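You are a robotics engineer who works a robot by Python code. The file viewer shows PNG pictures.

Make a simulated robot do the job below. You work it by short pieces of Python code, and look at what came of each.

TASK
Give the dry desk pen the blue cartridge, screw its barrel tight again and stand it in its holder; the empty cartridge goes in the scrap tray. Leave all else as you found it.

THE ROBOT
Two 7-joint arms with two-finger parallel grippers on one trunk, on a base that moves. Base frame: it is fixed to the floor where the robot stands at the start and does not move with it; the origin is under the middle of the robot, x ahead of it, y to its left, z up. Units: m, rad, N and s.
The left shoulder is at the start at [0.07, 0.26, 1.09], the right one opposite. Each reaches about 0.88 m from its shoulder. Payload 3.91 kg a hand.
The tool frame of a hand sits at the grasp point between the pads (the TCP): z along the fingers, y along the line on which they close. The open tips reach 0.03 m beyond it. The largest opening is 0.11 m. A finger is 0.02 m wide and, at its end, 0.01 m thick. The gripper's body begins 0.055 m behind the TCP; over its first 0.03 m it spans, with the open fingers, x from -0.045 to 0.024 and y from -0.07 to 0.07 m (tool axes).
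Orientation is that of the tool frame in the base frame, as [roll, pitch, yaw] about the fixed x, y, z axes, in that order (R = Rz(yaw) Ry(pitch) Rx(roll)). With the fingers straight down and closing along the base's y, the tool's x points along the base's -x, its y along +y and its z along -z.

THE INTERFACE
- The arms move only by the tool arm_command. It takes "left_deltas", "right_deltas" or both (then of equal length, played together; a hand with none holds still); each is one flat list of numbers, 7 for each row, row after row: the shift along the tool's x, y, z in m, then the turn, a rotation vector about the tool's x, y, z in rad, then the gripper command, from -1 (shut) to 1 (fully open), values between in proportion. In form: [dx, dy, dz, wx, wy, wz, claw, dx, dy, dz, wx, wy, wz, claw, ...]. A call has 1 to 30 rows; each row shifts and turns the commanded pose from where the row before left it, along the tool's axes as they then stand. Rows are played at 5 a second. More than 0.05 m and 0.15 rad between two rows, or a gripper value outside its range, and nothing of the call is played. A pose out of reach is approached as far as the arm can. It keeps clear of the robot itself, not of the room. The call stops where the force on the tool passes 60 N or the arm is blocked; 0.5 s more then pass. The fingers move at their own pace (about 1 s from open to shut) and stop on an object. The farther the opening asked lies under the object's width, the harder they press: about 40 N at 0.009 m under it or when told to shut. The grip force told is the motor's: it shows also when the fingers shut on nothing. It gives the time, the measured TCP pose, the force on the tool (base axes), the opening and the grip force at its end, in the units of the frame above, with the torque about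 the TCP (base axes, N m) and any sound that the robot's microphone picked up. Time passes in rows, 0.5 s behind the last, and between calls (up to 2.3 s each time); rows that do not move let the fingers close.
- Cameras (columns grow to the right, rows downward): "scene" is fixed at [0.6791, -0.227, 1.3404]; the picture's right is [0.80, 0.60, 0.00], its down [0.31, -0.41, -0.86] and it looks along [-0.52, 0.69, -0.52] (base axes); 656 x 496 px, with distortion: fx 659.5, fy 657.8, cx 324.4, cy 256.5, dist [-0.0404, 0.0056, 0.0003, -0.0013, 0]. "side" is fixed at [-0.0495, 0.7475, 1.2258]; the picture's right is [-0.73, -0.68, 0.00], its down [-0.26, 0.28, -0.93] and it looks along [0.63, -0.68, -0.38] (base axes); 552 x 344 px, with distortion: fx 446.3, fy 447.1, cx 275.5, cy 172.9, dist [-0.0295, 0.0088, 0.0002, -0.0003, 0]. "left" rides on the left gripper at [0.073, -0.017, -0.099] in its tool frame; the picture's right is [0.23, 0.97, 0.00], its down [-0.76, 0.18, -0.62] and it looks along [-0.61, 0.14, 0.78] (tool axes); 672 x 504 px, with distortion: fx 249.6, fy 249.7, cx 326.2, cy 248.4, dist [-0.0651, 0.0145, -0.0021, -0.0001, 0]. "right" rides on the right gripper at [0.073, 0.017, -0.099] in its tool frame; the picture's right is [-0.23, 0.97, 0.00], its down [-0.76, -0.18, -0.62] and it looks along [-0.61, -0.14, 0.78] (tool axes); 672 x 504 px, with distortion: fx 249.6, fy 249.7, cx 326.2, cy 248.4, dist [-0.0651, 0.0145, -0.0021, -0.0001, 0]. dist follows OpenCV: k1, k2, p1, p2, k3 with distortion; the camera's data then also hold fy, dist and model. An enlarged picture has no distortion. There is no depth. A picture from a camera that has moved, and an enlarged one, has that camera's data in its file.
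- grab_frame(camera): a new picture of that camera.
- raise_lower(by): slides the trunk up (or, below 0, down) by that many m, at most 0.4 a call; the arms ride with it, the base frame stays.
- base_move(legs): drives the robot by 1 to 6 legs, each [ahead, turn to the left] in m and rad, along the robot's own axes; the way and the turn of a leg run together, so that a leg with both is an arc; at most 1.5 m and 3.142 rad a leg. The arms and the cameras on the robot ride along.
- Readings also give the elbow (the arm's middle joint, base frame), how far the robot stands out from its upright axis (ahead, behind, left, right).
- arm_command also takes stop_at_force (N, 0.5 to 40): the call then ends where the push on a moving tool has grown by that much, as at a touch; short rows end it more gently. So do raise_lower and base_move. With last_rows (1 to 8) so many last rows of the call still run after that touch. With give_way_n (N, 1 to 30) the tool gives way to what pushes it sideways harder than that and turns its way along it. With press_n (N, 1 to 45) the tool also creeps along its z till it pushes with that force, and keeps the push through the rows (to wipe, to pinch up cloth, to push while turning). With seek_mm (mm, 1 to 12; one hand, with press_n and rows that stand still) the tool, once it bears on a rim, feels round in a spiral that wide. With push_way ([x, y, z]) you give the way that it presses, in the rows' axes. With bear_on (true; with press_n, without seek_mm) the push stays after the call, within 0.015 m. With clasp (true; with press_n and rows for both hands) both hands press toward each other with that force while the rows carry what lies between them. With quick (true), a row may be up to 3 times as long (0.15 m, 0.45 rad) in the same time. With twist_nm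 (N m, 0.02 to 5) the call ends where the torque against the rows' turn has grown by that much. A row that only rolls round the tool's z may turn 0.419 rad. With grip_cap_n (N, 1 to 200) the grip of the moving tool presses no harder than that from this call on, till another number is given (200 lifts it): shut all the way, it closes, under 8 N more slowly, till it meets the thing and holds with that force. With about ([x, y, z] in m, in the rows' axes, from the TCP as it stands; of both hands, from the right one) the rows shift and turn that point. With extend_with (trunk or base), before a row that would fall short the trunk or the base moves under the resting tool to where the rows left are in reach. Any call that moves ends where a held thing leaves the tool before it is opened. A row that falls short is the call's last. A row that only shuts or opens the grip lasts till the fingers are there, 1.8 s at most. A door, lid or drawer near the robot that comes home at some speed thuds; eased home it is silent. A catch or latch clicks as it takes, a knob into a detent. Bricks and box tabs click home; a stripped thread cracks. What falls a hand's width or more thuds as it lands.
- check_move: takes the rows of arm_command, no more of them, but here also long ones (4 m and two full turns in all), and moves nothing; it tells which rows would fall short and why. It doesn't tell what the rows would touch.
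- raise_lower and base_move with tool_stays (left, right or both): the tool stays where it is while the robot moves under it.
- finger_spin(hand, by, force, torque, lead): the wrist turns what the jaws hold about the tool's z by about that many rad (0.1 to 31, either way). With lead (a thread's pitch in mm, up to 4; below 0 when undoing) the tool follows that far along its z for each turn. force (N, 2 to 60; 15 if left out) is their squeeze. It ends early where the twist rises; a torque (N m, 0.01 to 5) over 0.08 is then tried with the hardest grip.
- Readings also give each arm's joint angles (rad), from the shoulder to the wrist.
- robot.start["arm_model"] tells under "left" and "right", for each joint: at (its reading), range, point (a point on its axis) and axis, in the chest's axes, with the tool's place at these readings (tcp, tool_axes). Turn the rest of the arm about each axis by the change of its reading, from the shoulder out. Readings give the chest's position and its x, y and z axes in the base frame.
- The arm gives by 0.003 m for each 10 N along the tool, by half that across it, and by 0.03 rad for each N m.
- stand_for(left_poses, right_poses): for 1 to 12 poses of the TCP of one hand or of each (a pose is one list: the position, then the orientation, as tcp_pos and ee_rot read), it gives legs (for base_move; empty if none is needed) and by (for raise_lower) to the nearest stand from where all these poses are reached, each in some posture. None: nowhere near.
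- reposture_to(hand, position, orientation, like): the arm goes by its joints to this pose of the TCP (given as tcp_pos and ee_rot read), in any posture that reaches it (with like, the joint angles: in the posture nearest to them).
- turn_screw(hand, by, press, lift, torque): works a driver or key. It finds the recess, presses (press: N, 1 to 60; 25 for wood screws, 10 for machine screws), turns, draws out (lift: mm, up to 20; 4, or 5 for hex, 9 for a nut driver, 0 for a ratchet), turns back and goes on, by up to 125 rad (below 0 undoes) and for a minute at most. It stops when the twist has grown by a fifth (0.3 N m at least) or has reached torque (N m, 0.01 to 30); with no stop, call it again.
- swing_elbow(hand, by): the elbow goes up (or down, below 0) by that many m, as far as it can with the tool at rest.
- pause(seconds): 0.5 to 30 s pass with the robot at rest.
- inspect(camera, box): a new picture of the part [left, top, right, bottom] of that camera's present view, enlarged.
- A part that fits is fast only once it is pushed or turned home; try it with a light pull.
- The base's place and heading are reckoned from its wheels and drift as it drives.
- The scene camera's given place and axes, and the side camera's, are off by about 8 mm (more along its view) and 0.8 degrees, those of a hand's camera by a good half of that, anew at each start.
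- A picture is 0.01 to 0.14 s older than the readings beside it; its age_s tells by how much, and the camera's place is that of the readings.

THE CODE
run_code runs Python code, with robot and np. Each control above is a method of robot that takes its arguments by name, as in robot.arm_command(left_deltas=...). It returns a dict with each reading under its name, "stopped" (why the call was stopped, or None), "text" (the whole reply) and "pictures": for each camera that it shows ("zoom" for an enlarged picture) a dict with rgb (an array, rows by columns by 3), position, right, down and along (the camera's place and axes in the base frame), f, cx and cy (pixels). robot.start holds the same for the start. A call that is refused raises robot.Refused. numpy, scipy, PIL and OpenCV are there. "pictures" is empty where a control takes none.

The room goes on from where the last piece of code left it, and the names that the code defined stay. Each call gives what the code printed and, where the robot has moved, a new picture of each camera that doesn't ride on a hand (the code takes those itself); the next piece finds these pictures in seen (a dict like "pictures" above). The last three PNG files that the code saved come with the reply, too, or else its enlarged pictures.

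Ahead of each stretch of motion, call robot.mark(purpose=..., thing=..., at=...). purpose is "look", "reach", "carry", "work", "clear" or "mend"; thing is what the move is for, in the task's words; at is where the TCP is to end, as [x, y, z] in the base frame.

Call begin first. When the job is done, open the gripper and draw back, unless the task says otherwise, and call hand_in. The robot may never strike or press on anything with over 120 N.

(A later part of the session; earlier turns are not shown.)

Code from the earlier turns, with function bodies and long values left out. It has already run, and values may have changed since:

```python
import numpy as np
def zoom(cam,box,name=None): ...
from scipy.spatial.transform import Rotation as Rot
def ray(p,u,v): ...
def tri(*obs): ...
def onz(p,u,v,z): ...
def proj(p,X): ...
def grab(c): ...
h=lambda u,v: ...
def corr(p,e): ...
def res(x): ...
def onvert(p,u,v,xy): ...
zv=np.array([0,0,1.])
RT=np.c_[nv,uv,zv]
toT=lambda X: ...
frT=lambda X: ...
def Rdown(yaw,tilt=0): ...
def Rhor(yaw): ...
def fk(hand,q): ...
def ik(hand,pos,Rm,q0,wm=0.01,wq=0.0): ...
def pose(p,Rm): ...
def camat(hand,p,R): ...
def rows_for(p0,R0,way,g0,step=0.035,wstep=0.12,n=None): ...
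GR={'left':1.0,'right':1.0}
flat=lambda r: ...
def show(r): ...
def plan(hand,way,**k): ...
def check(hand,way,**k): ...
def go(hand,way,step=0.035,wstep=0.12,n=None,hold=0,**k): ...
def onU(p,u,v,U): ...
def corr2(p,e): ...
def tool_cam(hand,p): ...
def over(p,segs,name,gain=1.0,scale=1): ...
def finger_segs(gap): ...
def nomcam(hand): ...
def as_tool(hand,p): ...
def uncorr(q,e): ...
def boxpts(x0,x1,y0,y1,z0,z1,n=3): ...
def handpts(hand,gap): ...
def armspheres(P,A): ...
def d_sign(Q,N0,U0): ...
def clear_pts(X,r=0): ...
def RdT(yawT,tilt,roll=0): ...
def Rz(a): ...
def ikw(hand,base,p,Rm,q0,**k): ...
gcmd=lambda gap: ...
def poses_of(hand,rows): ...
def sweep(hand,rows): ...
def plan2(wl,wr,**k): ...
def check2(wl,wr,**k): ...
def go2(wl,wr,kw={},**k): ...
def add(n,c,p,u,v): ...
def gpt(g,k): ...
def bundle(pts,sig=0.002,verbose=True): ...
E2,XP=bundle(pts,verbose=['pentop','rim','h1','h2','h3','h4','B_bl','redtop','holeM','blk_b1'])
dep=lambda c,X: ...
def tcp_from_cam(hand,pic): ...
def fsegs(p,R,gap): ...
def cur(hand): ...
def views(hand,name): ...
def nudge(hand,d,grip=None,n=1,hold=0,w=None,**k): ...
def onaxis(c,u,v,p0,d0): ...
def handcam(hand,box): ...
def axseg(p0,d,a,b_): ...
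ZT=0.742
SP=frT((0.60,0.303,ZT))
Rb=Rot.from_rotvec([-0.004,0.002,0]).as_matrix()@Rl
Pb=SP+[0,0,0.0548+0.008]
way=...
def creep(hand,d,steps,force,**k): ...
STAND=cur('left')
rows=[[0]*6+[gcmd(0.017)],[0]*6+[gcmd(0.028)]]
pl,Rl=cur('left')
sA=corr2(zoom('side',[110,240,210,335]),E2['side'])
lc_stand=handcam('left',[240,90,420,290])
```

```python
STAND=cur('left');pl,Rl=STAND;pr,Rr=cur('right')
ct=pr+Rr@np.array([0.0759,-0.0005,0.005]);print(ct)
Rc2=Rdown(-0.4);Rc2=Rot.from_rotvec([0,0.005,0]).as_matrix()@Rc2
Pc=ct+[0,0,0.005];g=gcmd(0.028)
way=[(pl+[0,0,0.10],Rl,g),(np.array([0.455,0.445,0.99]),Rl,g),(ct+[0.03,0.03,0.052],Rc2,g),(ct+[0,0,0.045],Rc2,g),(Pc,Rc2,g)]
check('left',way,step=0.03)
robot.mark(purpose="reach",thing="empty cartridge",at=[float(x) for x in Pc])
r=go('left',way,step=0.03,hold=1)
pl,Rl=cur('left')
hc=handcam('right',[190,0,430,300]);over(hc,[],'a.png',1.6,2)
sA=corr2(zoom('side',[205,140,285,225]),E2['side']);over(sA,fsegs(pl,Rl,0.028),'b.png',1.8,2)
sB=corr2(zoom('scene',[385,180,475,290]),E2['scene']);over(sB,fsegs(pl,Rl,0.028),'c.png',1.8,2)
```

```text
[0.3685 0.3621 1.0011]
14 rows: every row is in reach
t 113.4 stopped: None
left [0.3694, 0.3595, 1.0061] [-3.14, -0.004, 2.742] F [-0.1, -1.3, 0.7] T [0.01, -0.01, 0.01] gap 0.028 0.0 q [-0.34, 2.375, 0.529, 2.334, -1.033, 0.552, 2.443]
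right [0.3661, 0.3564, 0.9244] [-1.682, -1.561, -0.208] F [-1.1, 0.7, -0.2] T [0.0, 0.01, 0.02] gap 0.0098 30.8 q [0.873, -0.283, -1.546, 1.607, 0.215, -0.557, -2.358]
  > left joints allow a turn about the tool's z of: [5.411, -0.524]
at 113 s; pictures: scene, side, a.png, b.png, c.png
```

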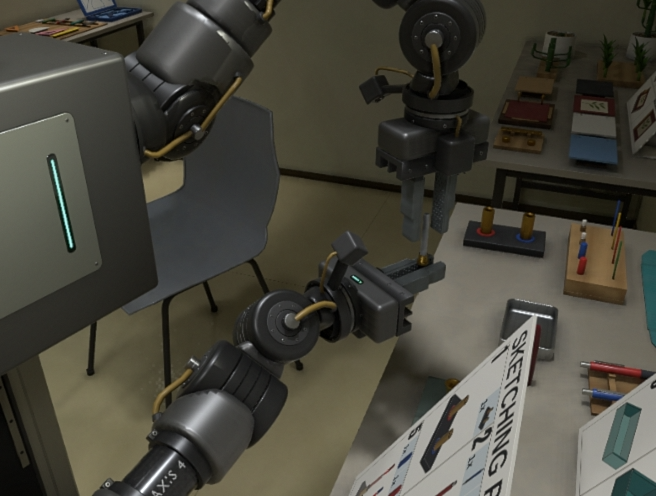

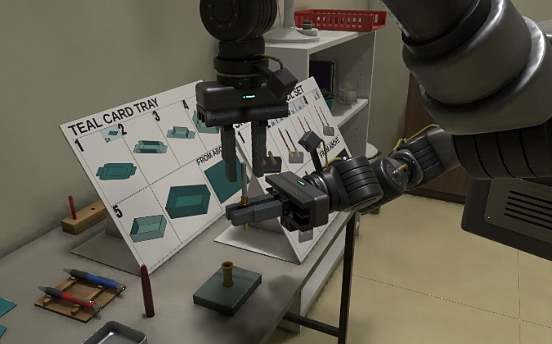

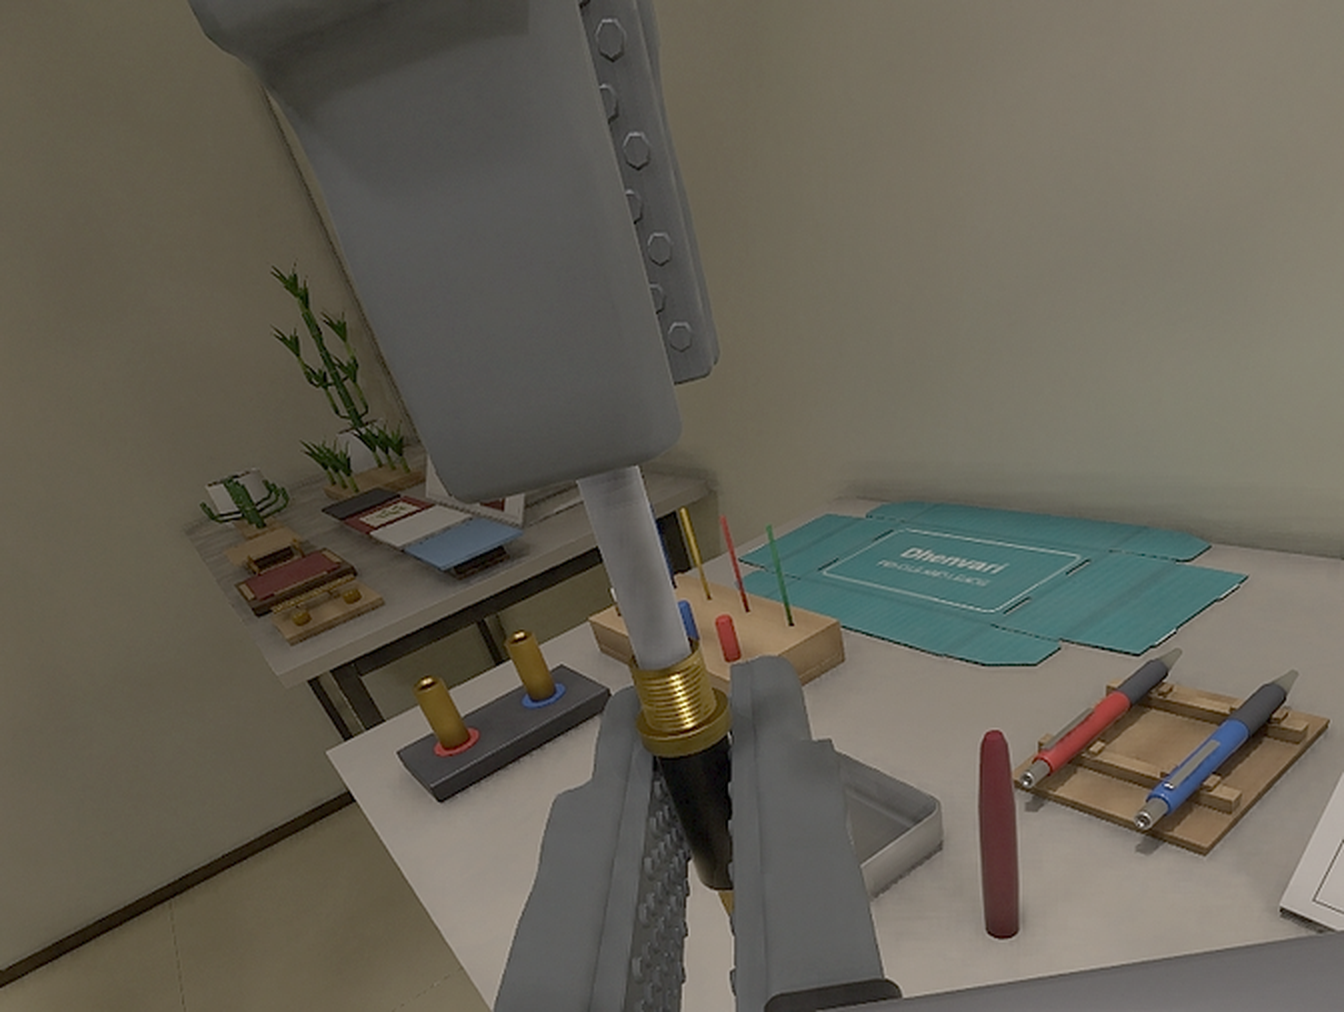

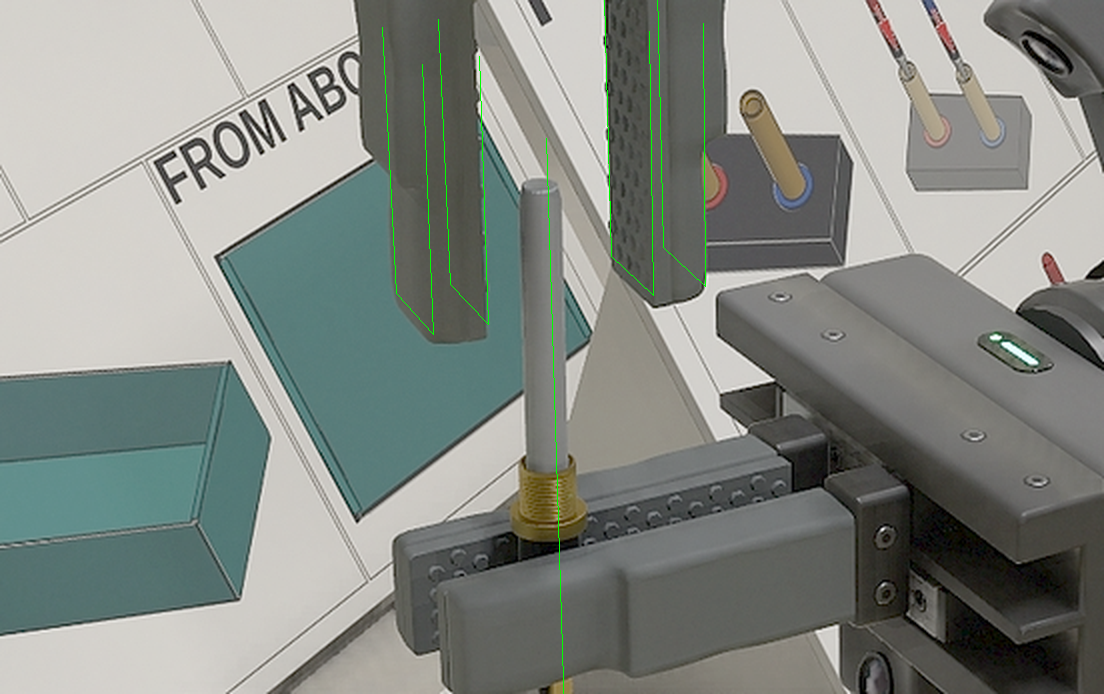

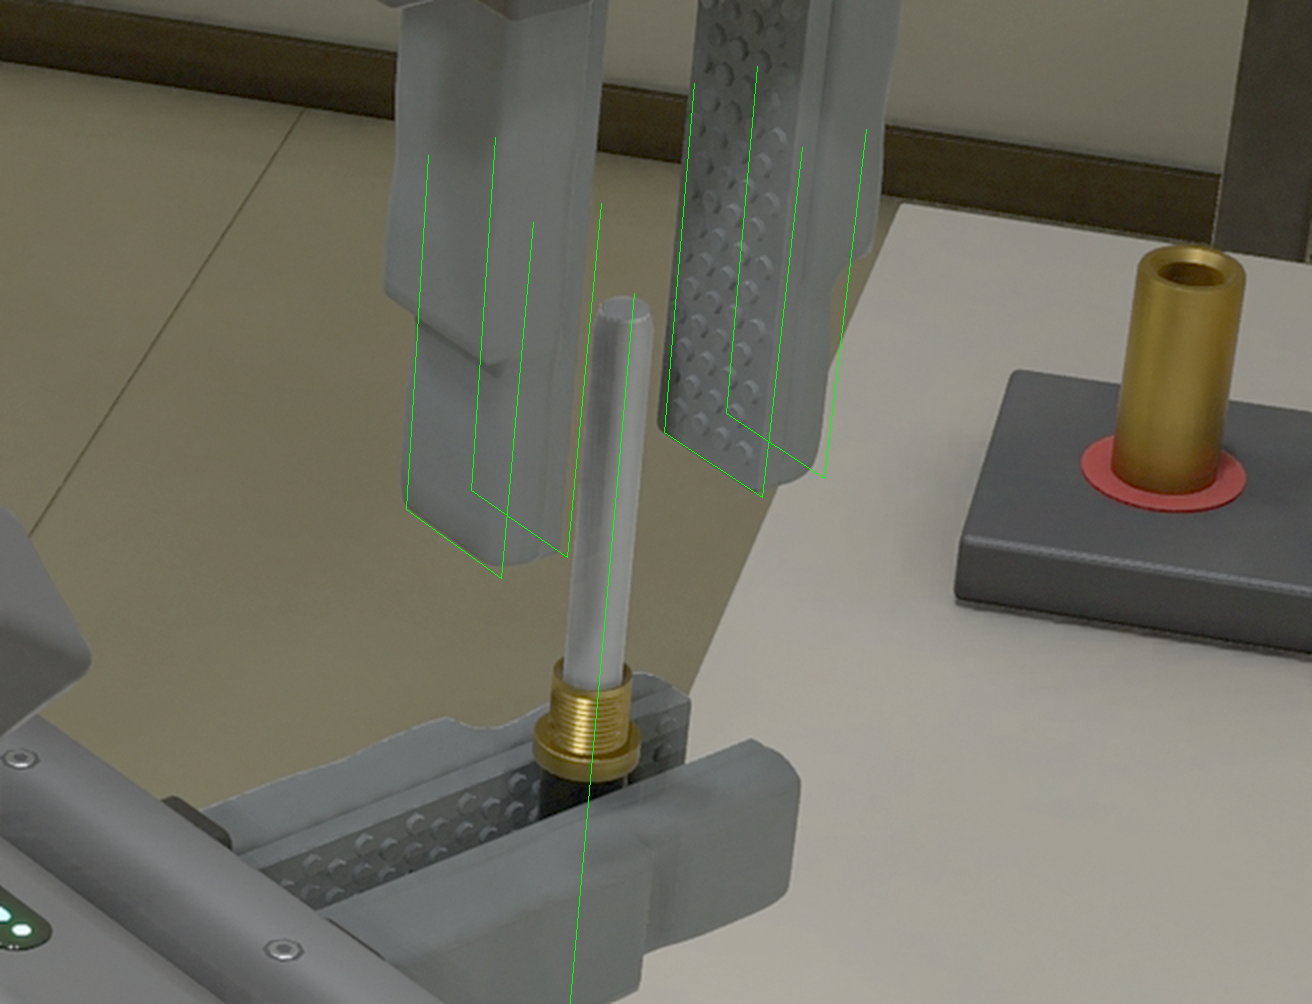

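```python
lc=handcam('left',[270,130,380,260]);over(lc,[axseg((0,0,0),(0,0,1),0.005,0.057)],'c.png',1.6,2)
print(lc['f'])
```

```text
958.4
at 113 s; pictures: c.png
```

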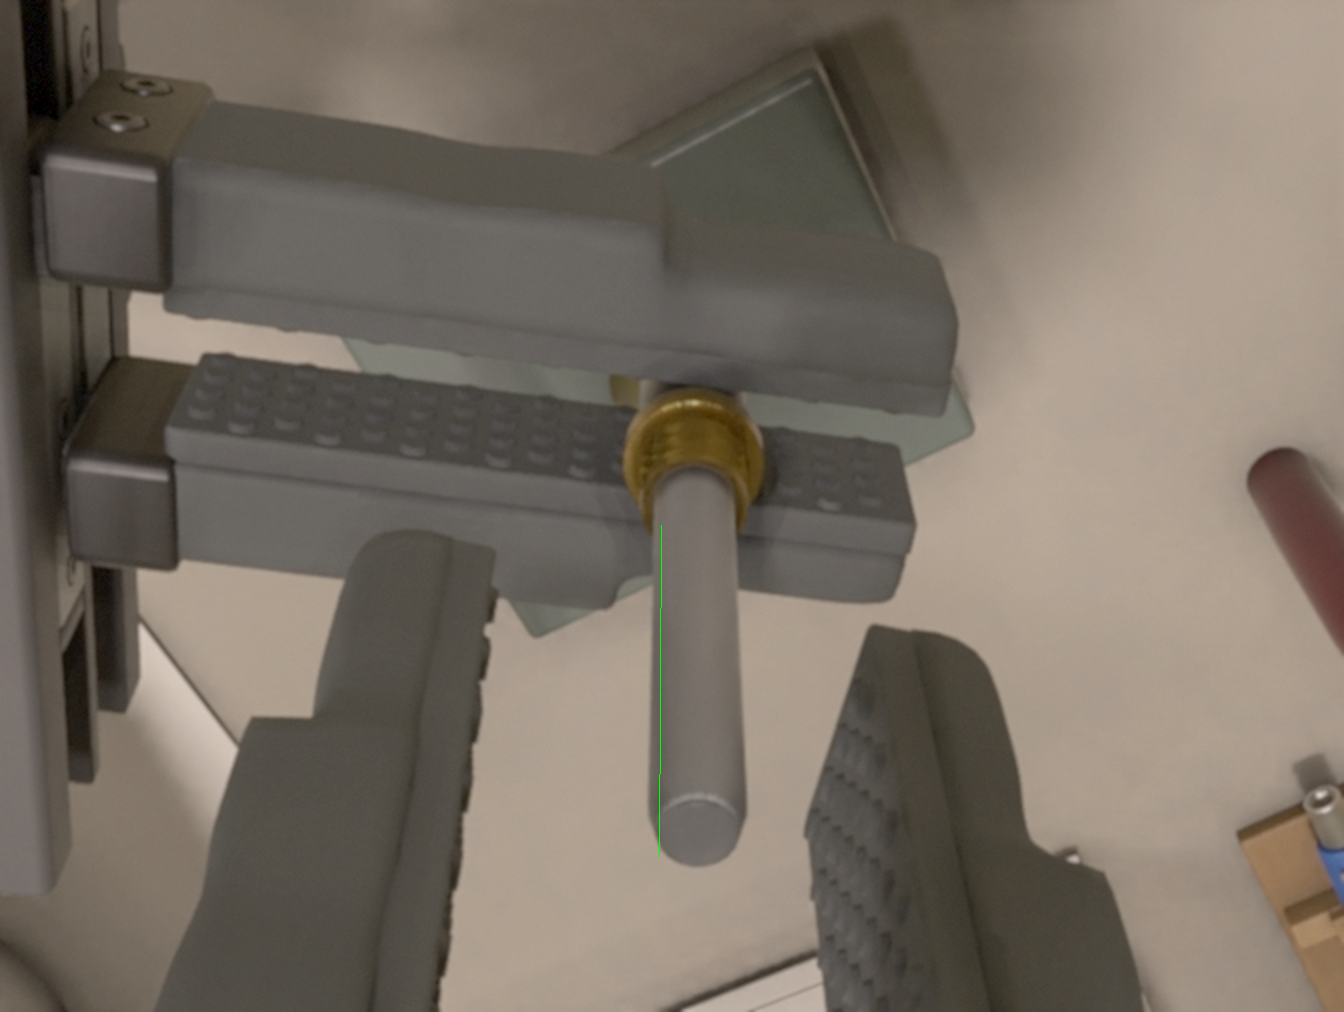

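```python
X=onz(lc,*h(698,830),0.0045);print(X,Rl@X)
d=np.array([min(X[0],0.002),X[1],0])
rows=[np.r_[d,0,0,0,gcmd(0.022)],[0]*6+[gcmd(0.016)],[0]*6+[-1],[0]*6+[-1]]
r=show(robot.arm_command(left_deltas=flat(rows),grip_cap_n=15));GR['left']=-1
OLDGRIP=cur('left');print(OLDGRIP[0])
lc=handcam('left',[270,130,380,260]);over(lc,[axseg((0,0,0),(0,0,1),0.005,0.057)],'c.png',1.6,2)
hc=handcam('right',[190,0,430,300]);over(hc,[],'a.png',1.6,2)
```

```text
[0.0032 0.0021 0.0045] [-0.0021  0.0031 -0.0045]
t 115.3 stopped: None
left [0.3683, 0.363, 1.0065] [-3.139, -0.003, 2.744] F [0.2, -0.3, 0.8] T [-0.03, -0.02, 0.03] gap 0.0057 37.2 q [-0.332, 2.365, 0.52, 2.335, -1.04, 0.552, 2.433]
right [0.3663, 0.3565, 0.9241] [-1.74, -1.558, -0.151] F [-0.3, 0.7, -0.7] T [-0.02, -0.05, 0.01] gap 0.0098 30.4 q [0.873, -0.283, -1.546, 1.607, 0.215, -0.557, -2.36]
  > left joints allow a turn about the tool's z of: [5.411, -0.524]
[0.3684 0.3633 1.0062]
at 115 s; pictures: scene, side, c.png, a.png
```

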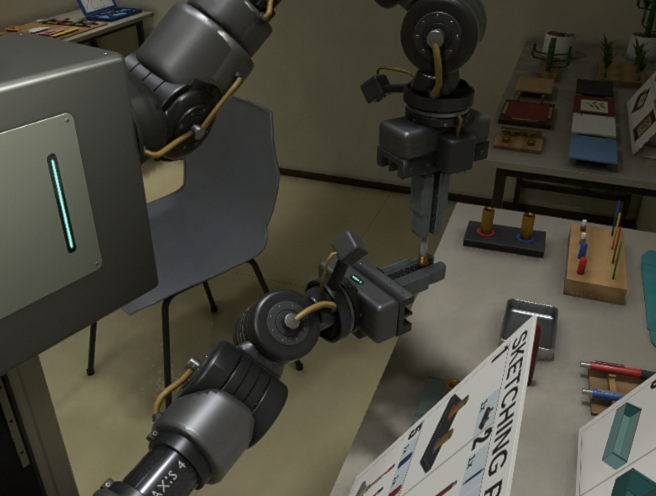

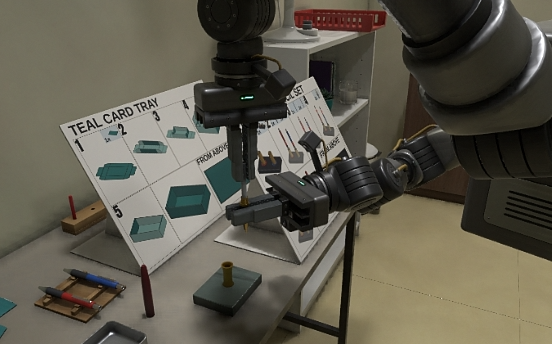

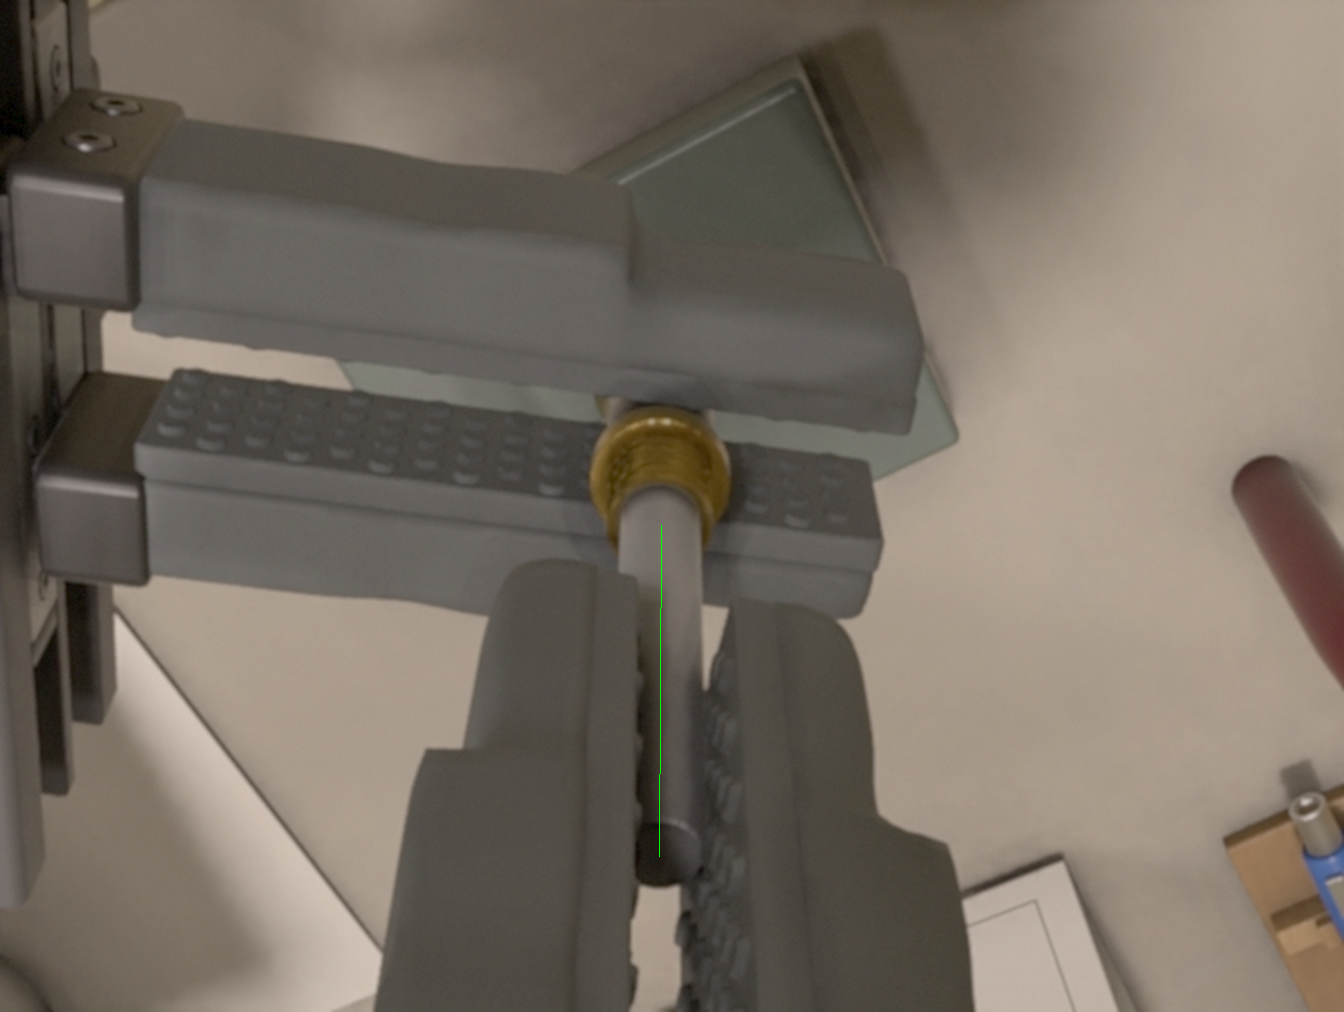

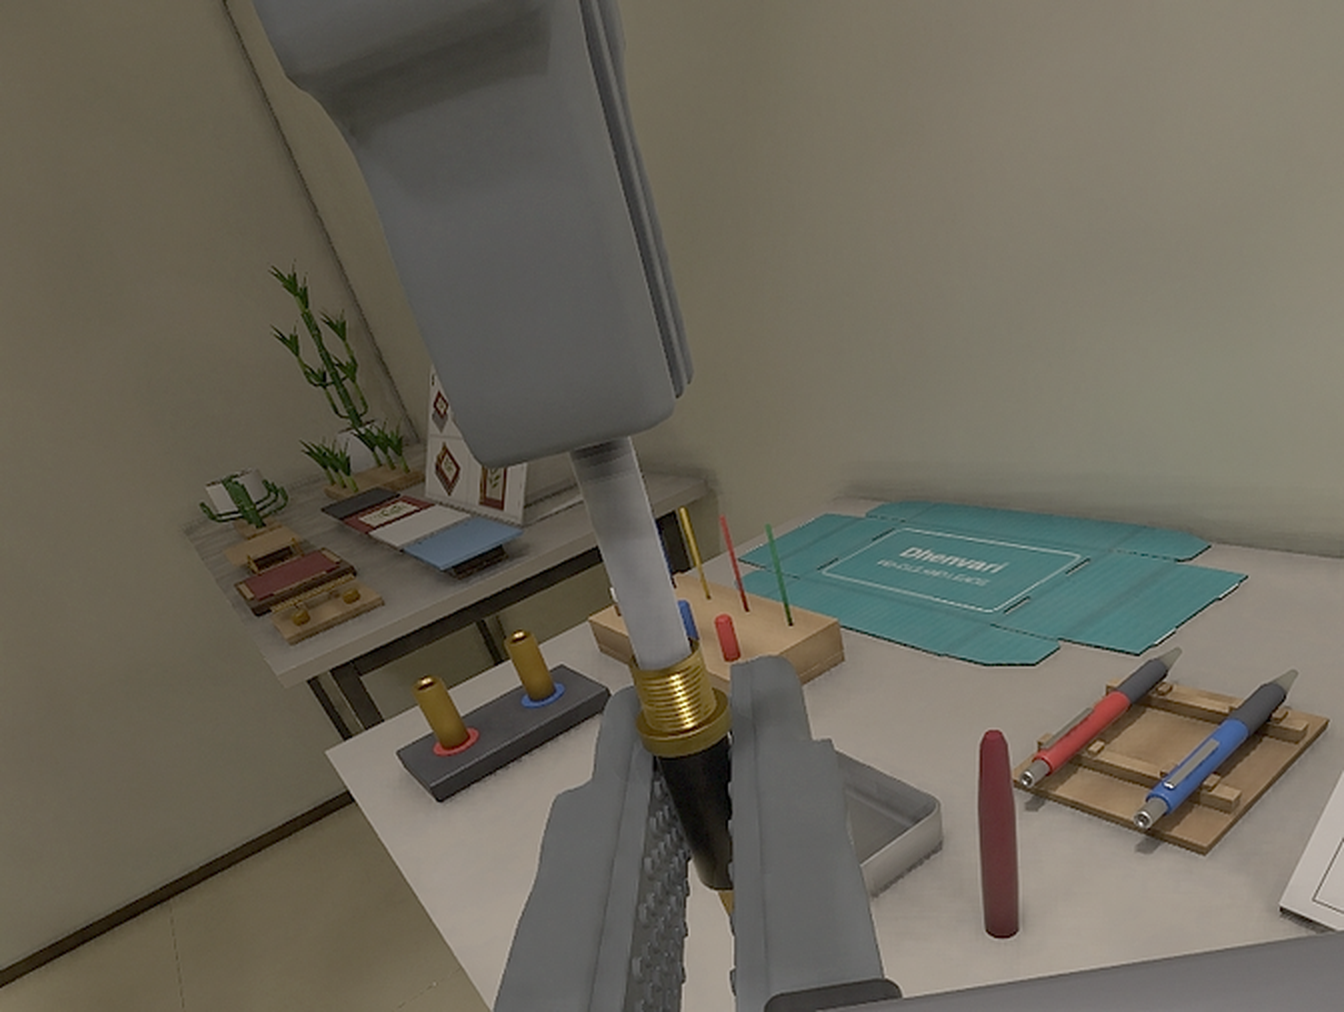

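```python
ax=cur('right')[1][:,0]*0.5+zv*0.5
robot.mark(purpose="work",thing="empty cartridge",at=[float(x) for x in OLDGRIP[0]+ax*0.035])
r=creep('left',ax,[0.002,0.003,0.003,0.004,0.005,0.006,0.006,0.006],25,grip_cap_n=20)
hc=handcam('right',[190,0,430,300]);over(hc,[],'a.png',1.6,2)
lc=handcam('left',[280,130,370,230]);over(lc,[],'c.png',1.6,2)
```

```text
t 117.7 stopped: None
left [0.3689, 0.364, 1.0412] [-3.139, -0.003, 2.743] F [-0.1, -0.7, 0.3] T [-0.01, 0.03, 0.0] gap 0.0064 20.8 q [-0.264, 2.384, 0.539, 2.285, -1.084, 0.656, 2.391]
right [0.3663, 0.3565, 0.9243] [-1.702, -1.559, -0.189] F [0.2, 0.3, 0.2] T [0.01, -0.02, -0.01] gap 0.0098 31.3 q [0.873, -0.283, -1.546, 1.607, 0.215, -0.557, -2.358]
  > left joints allow a turn about the tool's z of: [5.236, -0.524]
  > heard: pop
at 118 s; pictures: scene, side, a.png, c.png
```

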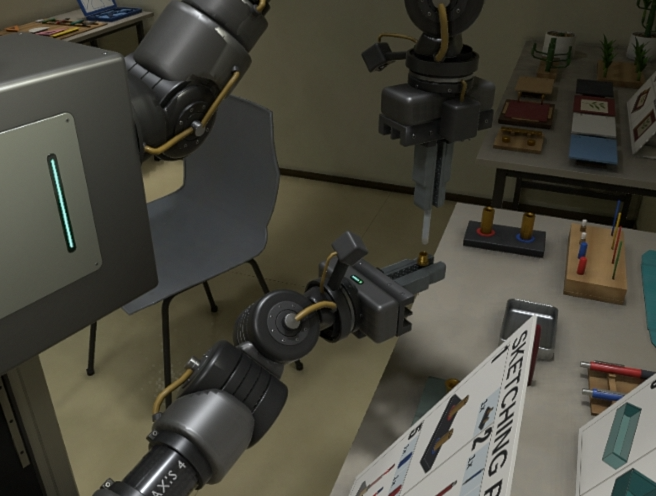

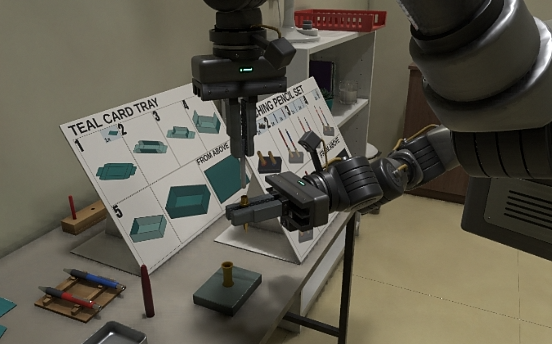

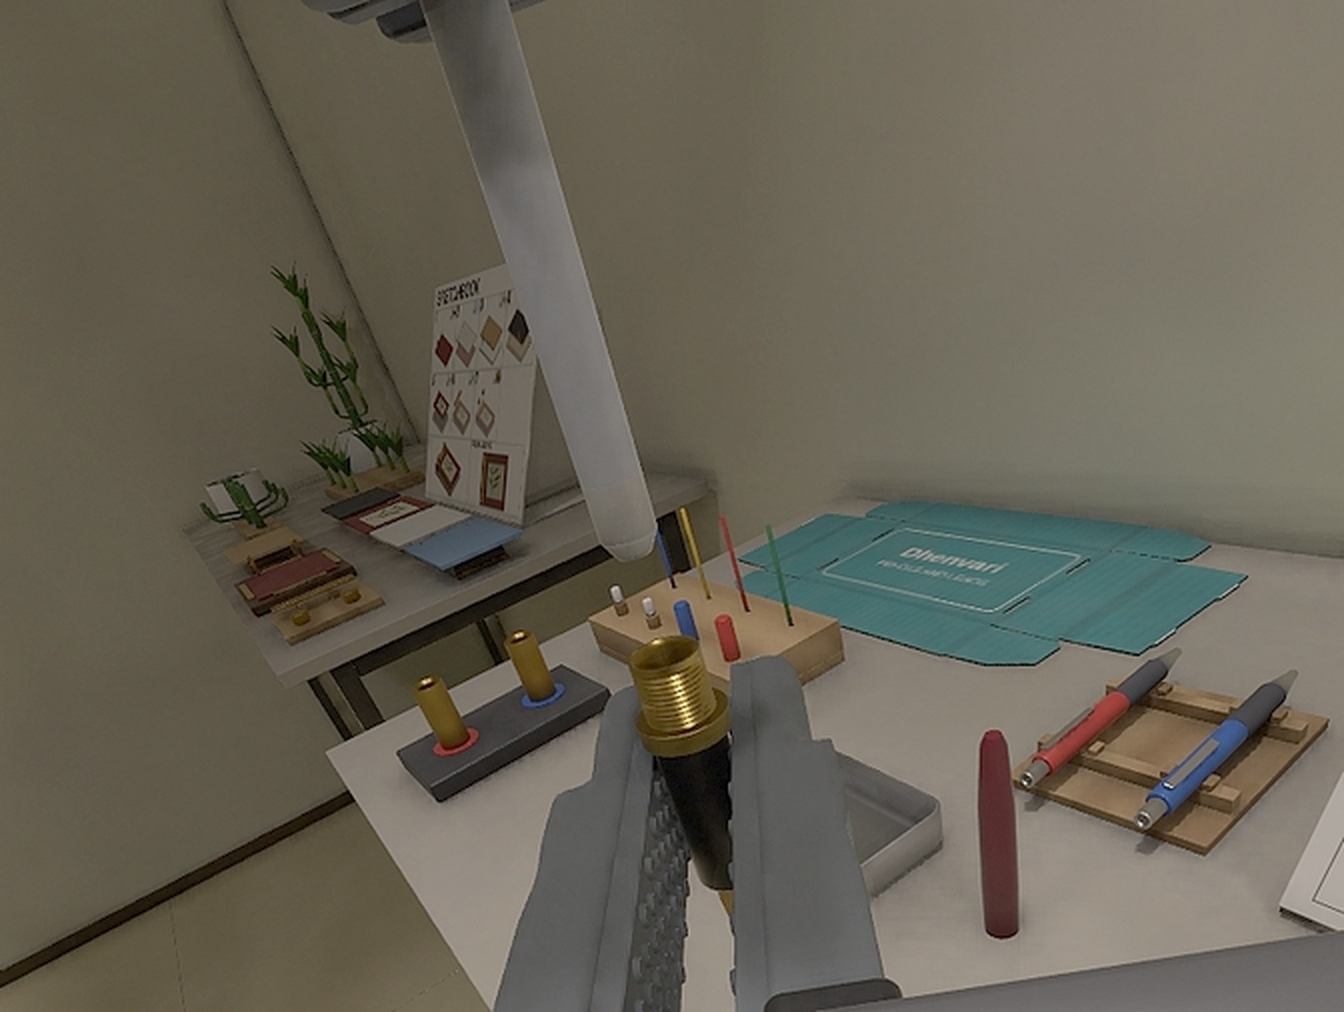

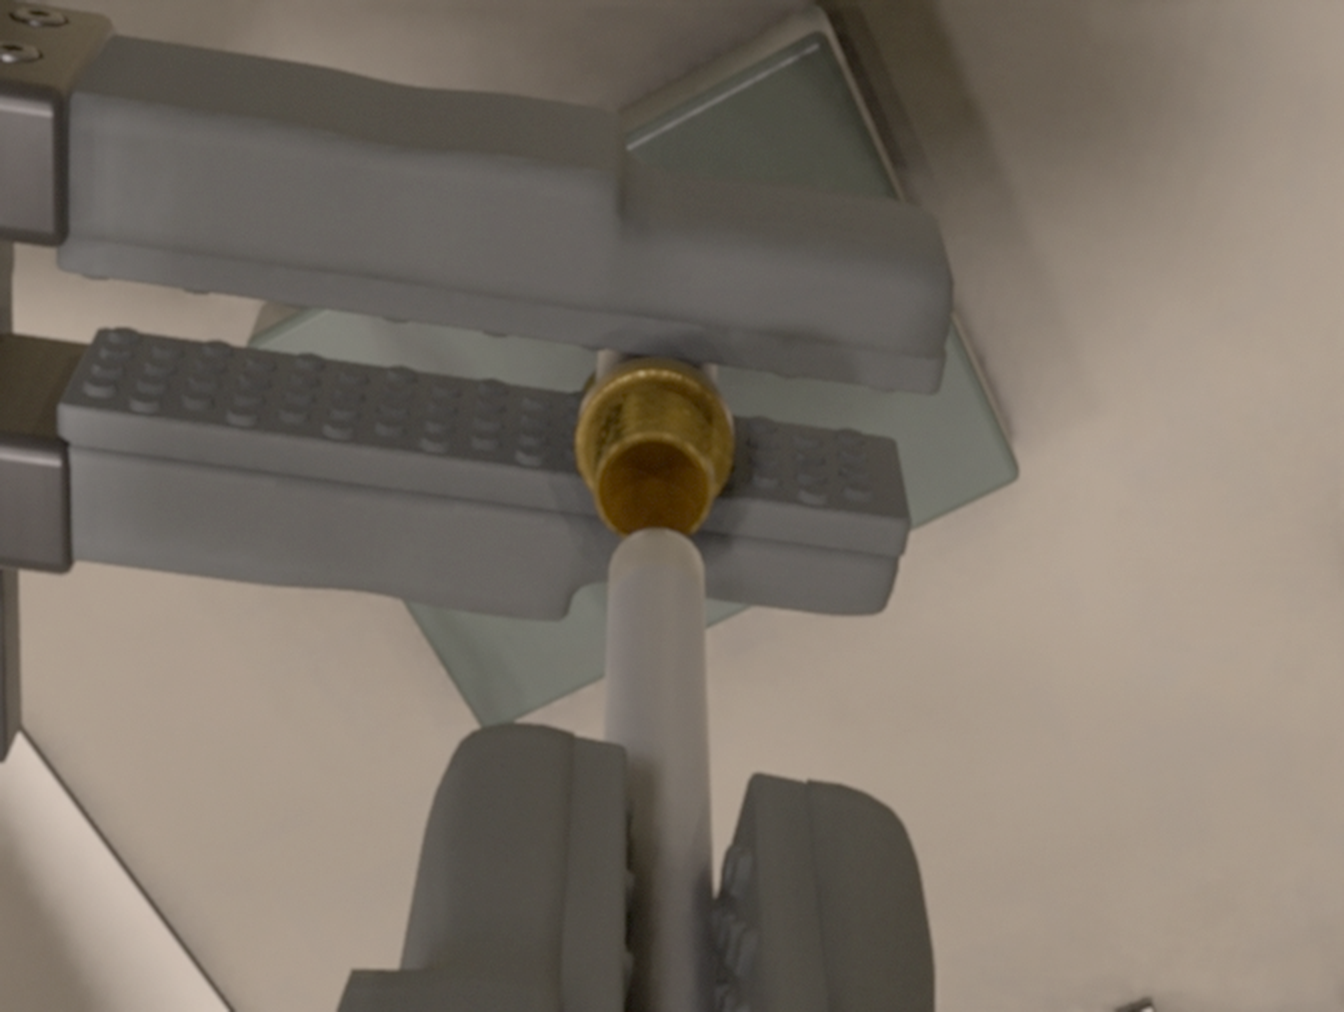

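```python
hc_out=hc;lc_out=lc;OUT_T=cur('left')
tipH=onz(hc,*h(636,551),0.005);pr,Rr=cur('right');pl,Rl=cur('left');print('tip in H',tipH,'in T',Rl.T@(pr+Rr@tipH-pl))
tz=corr2(zoom('left',[410,60,590,200]),E2['left']);over(tz,[],'a.png',1.6,2)
ts=corr2(zoom('scene',[485,280,575,380]),E2['scene']);over(ts,[],'b.png',1.6,1)
```

```text
tip in H [0.038  0.0002 0.005 ] in T [-0.0004 -0.0018  0.0773]
at 118 s; pictures: a.png, b.png
```

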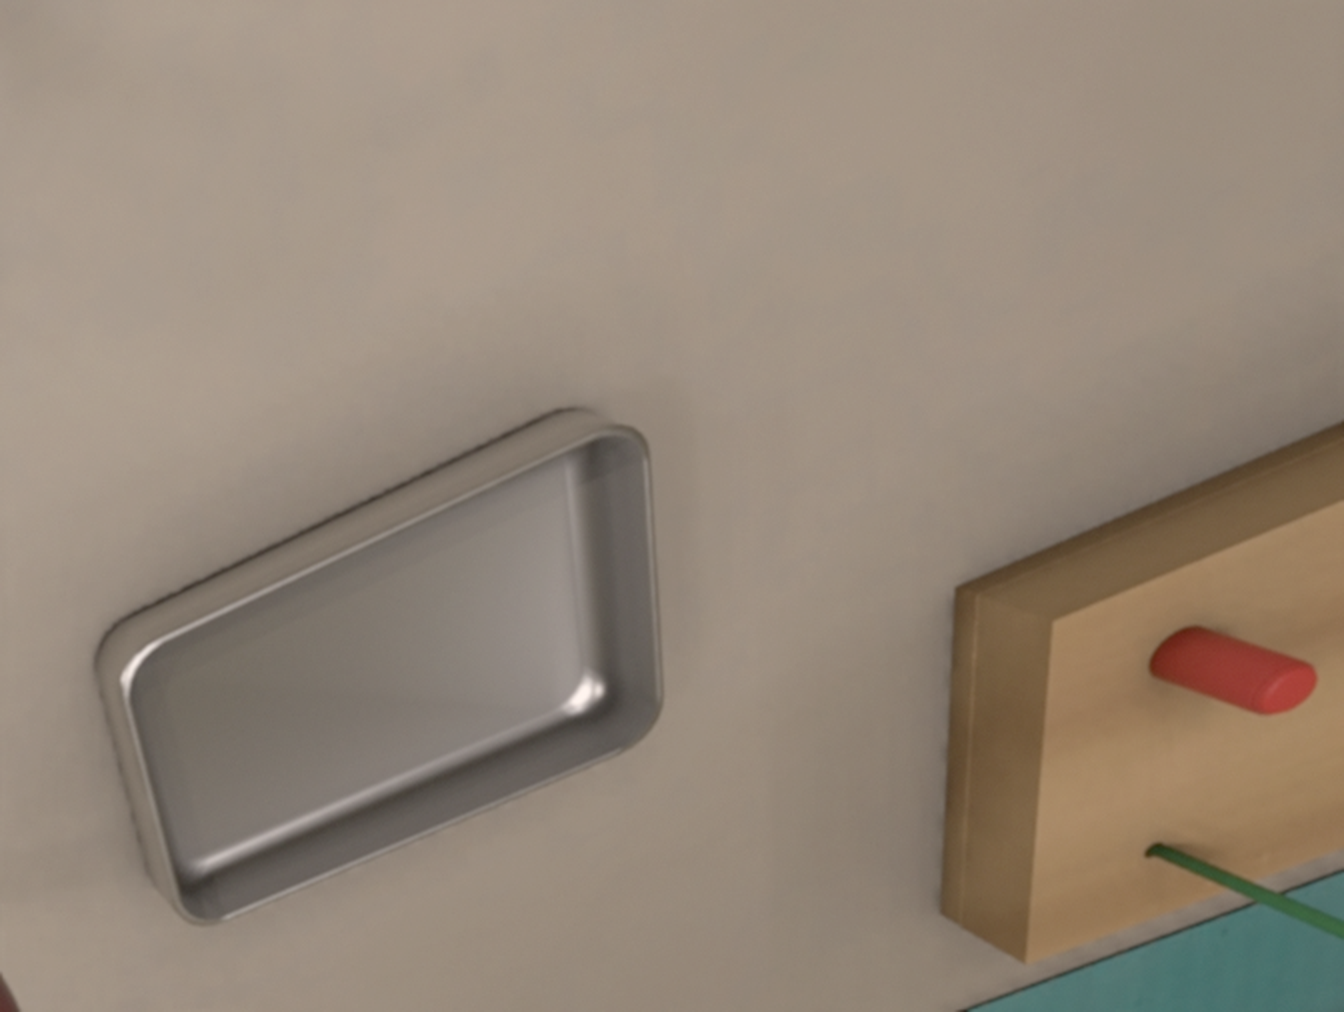

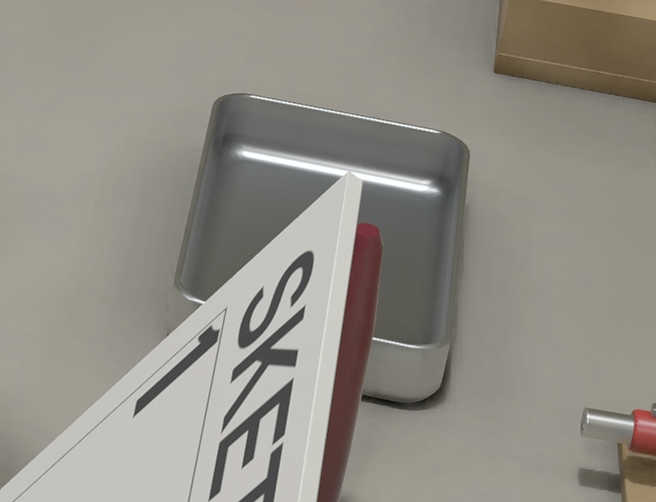

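```python
print([toT(onz(tz,*h(*q),0.762)) for q in[(120,657),(647,412),(663,728),(186,935)]])
print(toT(tri((tz,*h(640,432)),(ts,222,97))[0]),toT(tri((tz,*h(655,725)),(ts,462,140))[0]))
Rt=RdT(-1.2,0.87);tip=frT((0.598,0.381,0.7405+0.009));Pt=tip-0.0773*Rt[:,2];print(toT(Pt),Pt)
X=(Pt+handpts('left',0.025)@Rt.T)@RT;i=X[:,2].argmin();print('lowest',X[i],'camera',X[:45].mean(0),X[:45,2].min())
pl,Rl=cur('left')
Rm=Rl@Rot.from_rotvec(Rot.from_matrix(Rl.T@Rt).as_rotvec()*0.25).as_matrix()
way=[(np.array([0.385,0.46,1.02]),Rm,-1),(Pt+frT((-0.01,0.015,0.07)),Rt,-1),(Pt,Rt,-1)]
check('left',way);rows=plan('left',way)
bar=np.array([0.60,0.303]);
for p,R,g in poses_of('left',rows):
    X=np.r_[p+handpts('left',0.007)@R.T,[p+R[:,2]*t for t in(0.05,0.0773)]]@RT
    dz=np.maximum(0,X[:,2]-0.842);db=np.hypot(np.linalg.norm(X[:,:2]-bar,axis=1),dz).min()
    dh=np.linalg.norm(X-toT(pr+Rr@np.array([0.012,0,0.015])),axis=1).min()
    print(toT(p),round(db,3),round(dh,3))
```

```text
[array([0.5559, 0.3578, 0.762 ]), array([0.5576, 0.4653, 0.762 ]), array([0.6292, 0.4642, 0.762 ]), array([0.6298, 0.3562, 0.762 ])]
[0.5582 0.4616 0.7641] [0.6269 0.4621 0.7631]
[0.5766 0.4361 0.7993] [0.4198 0.5885 0.7993]
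lowest [0.5605 0.4154 0.7749] camera [0.5084 0.5582 0.808 ] 0.7911839907599051
13 rows: every row is in reach
[0.4683 0.251  1.0373] 0.184 0.024
[0.4826 0.2794 1.0305] 0.162 0.04
[0.4969 0.3078 1.0238] 0.143 0.066
[0.5089 0.332  1.0103] 0.124 0.089
[0.5181 0.351  0.9878] 0.103 0.104
[0.5273 0.37   0.9653] 0.086 0.119
[0.5365 0.389  0.9429] 0.076 0.139
[0.5457 0.4079 0.9204] 0.073 0.161
[0.5549 0.4269 0.8979] 0.079 0.184
[0.5641 0.4459 0.8755] 0.09 0.21
[0.5699 0.4462 0.8465] 0.089 0.216
[0.5743 0.4394 0.8151] 0.081 0.218
[0.5766 0.4361 0.7993] 0.078 0.221
at 118 s; pictures: scene, side
```

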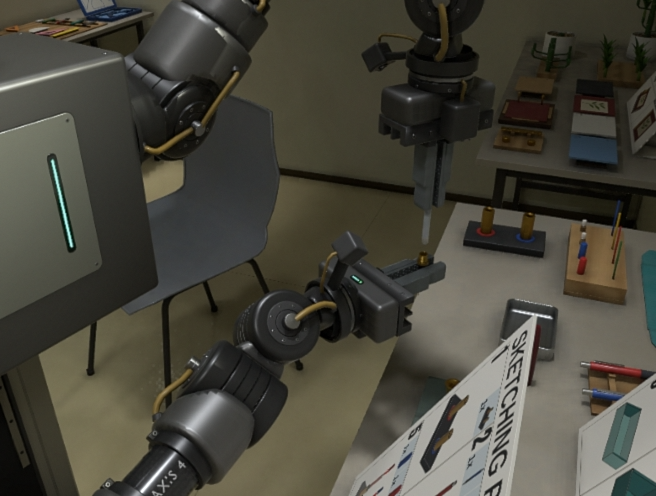

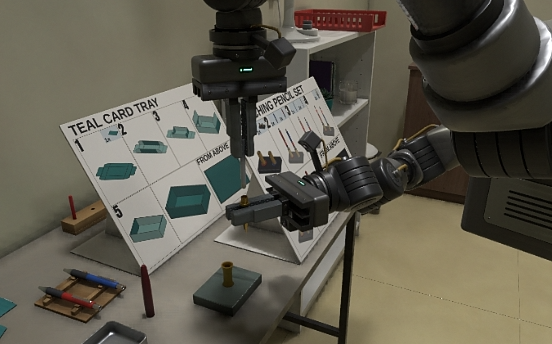

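```python
tip=frT((0.601,0.379,0.7405+0.009));Pt=tip-0.0773*Rt[:,2]
way=[(np.array([0.385,0.46,1.035]),Rm,-1),(Pt+frT((-0.01,0.015,0.07)),Rt,-1),(Pt,Rt,-1)]
robot.mark(purpose="carry",thing="empty cartridge",at=[float(x) for x in Pt])
r=go('left',way,step=0.032)
pl,Rl=cur('left');print(toT(pl+0.0773*Rl[:,2]))
rz=corr2(zoom('right',[335,185,435,285]),E2['right']);over(rz,[],'a.png',1.6,1)
ts=corr2(zoom('scene',[485,280,575,380]),E2['scene']);over(ts,[],'b.png',1.6,1)
Lt=grab('left');over(Lt,[],'c.png',1.4,1)
```

```text
t 120.9 stopped: None
left [0.4218, 0.5877, 0.7999] [3.139, 0.867, 2.246] F [-0.2, 0.9, 0.3] T [0.05, 0.04, 0.01] gap 0.0064 20.8 q [0.592, 1.627, -1.091, 1.525, -0.449, 0.733, 0.869]
right [0.3663, 0.3566, 0.9242] [-1.703, -1.559, -0.189] F [-0.3, 0.1, -0.2] T [-0.01, 0.01, 0.03] gap 0.0098 30.8 q [0.871, -0.283, -1.548, 1.606, 0.216, -0.553, -2.36]
  > left joints allow a turn about the tool's z of: [3.84, -2.094]
[0.5999 0.3797 0.7498]
at 121 s; pictures: scene, side, a.png, b.png, c.png
```

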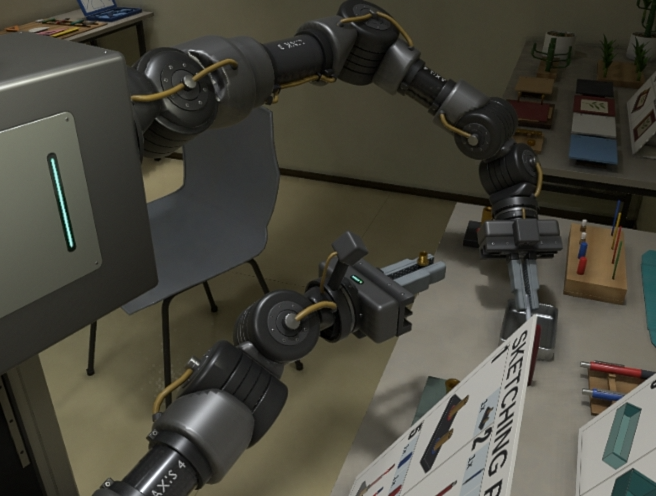

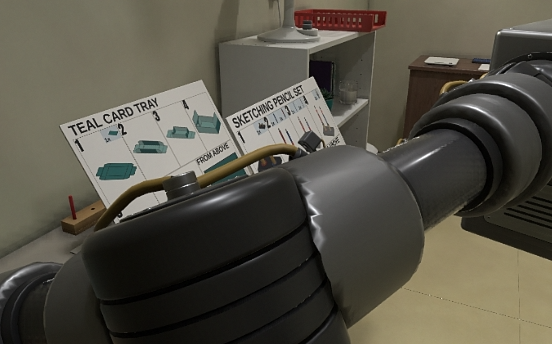

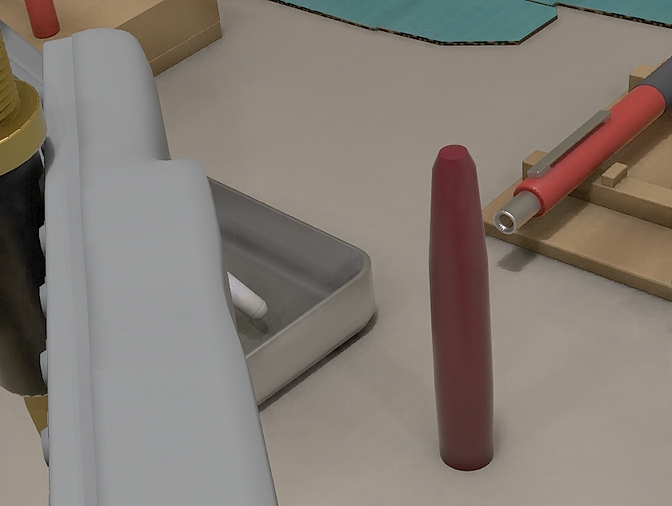

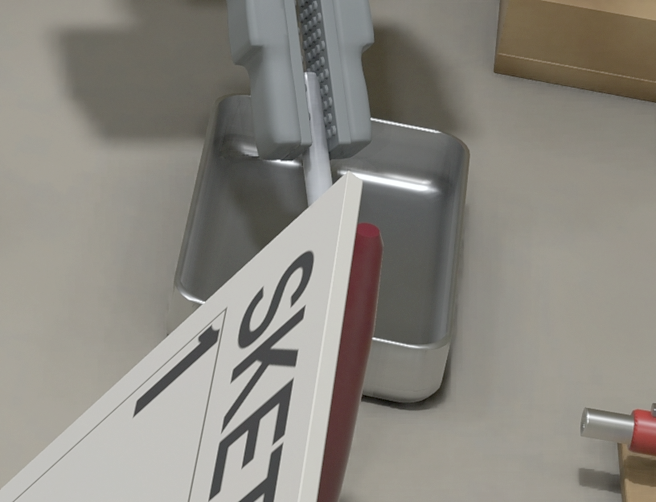

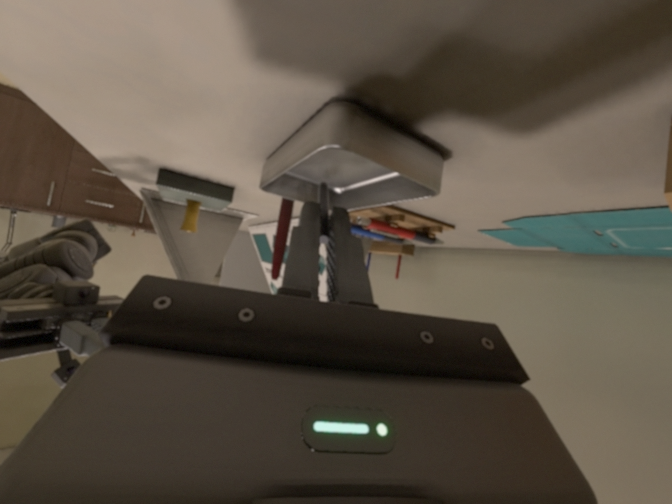

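```python
robot.mark(purpose="clear",thing="empty cartridge",at=[float(x) for x in pl])
r=show(robot.arm_command(left_deltas=[0,0,0,0,0,0,gcmd(0.024)]));GR['left']=gcmd(0.024)
rz=corr2(zoom('right',[335,185,435,285]),E2['right']);over(rz,[],'a.png',1.6,1)
ts=corr2(zoom('scene',[485,280,575,380]),E2['scene']);over(ts,[],'b.png',1.6,1)
```

```text
t 121.7 stopped: None
left [0.4223, 0.5875, 0.7999] [3.14, 0.868, 2.242] F [0.2, 0.5, -0.2] T [0.03, -0.05, 0.02] gap 0.0242 0.1 q [0.592, 1.623, -1.087, 1.522, -0.459, 0.735, 0.862]
right [0.3663, 0.3566, 0.9242] [-1.707, -1.556, -0.184] F [-0.1, -0.2, 0.1] T [0.03, -0.03, -0.01] gap 0.0097 30.6 q [0.871, -0.283, -1.548, 1.606, 0.215, -0.553, -2.36]
  > left joints allow a turn about the tool's z of: [3.84, -2.094]
at 122 s; pictures: scene, side, a.png, b.png
```

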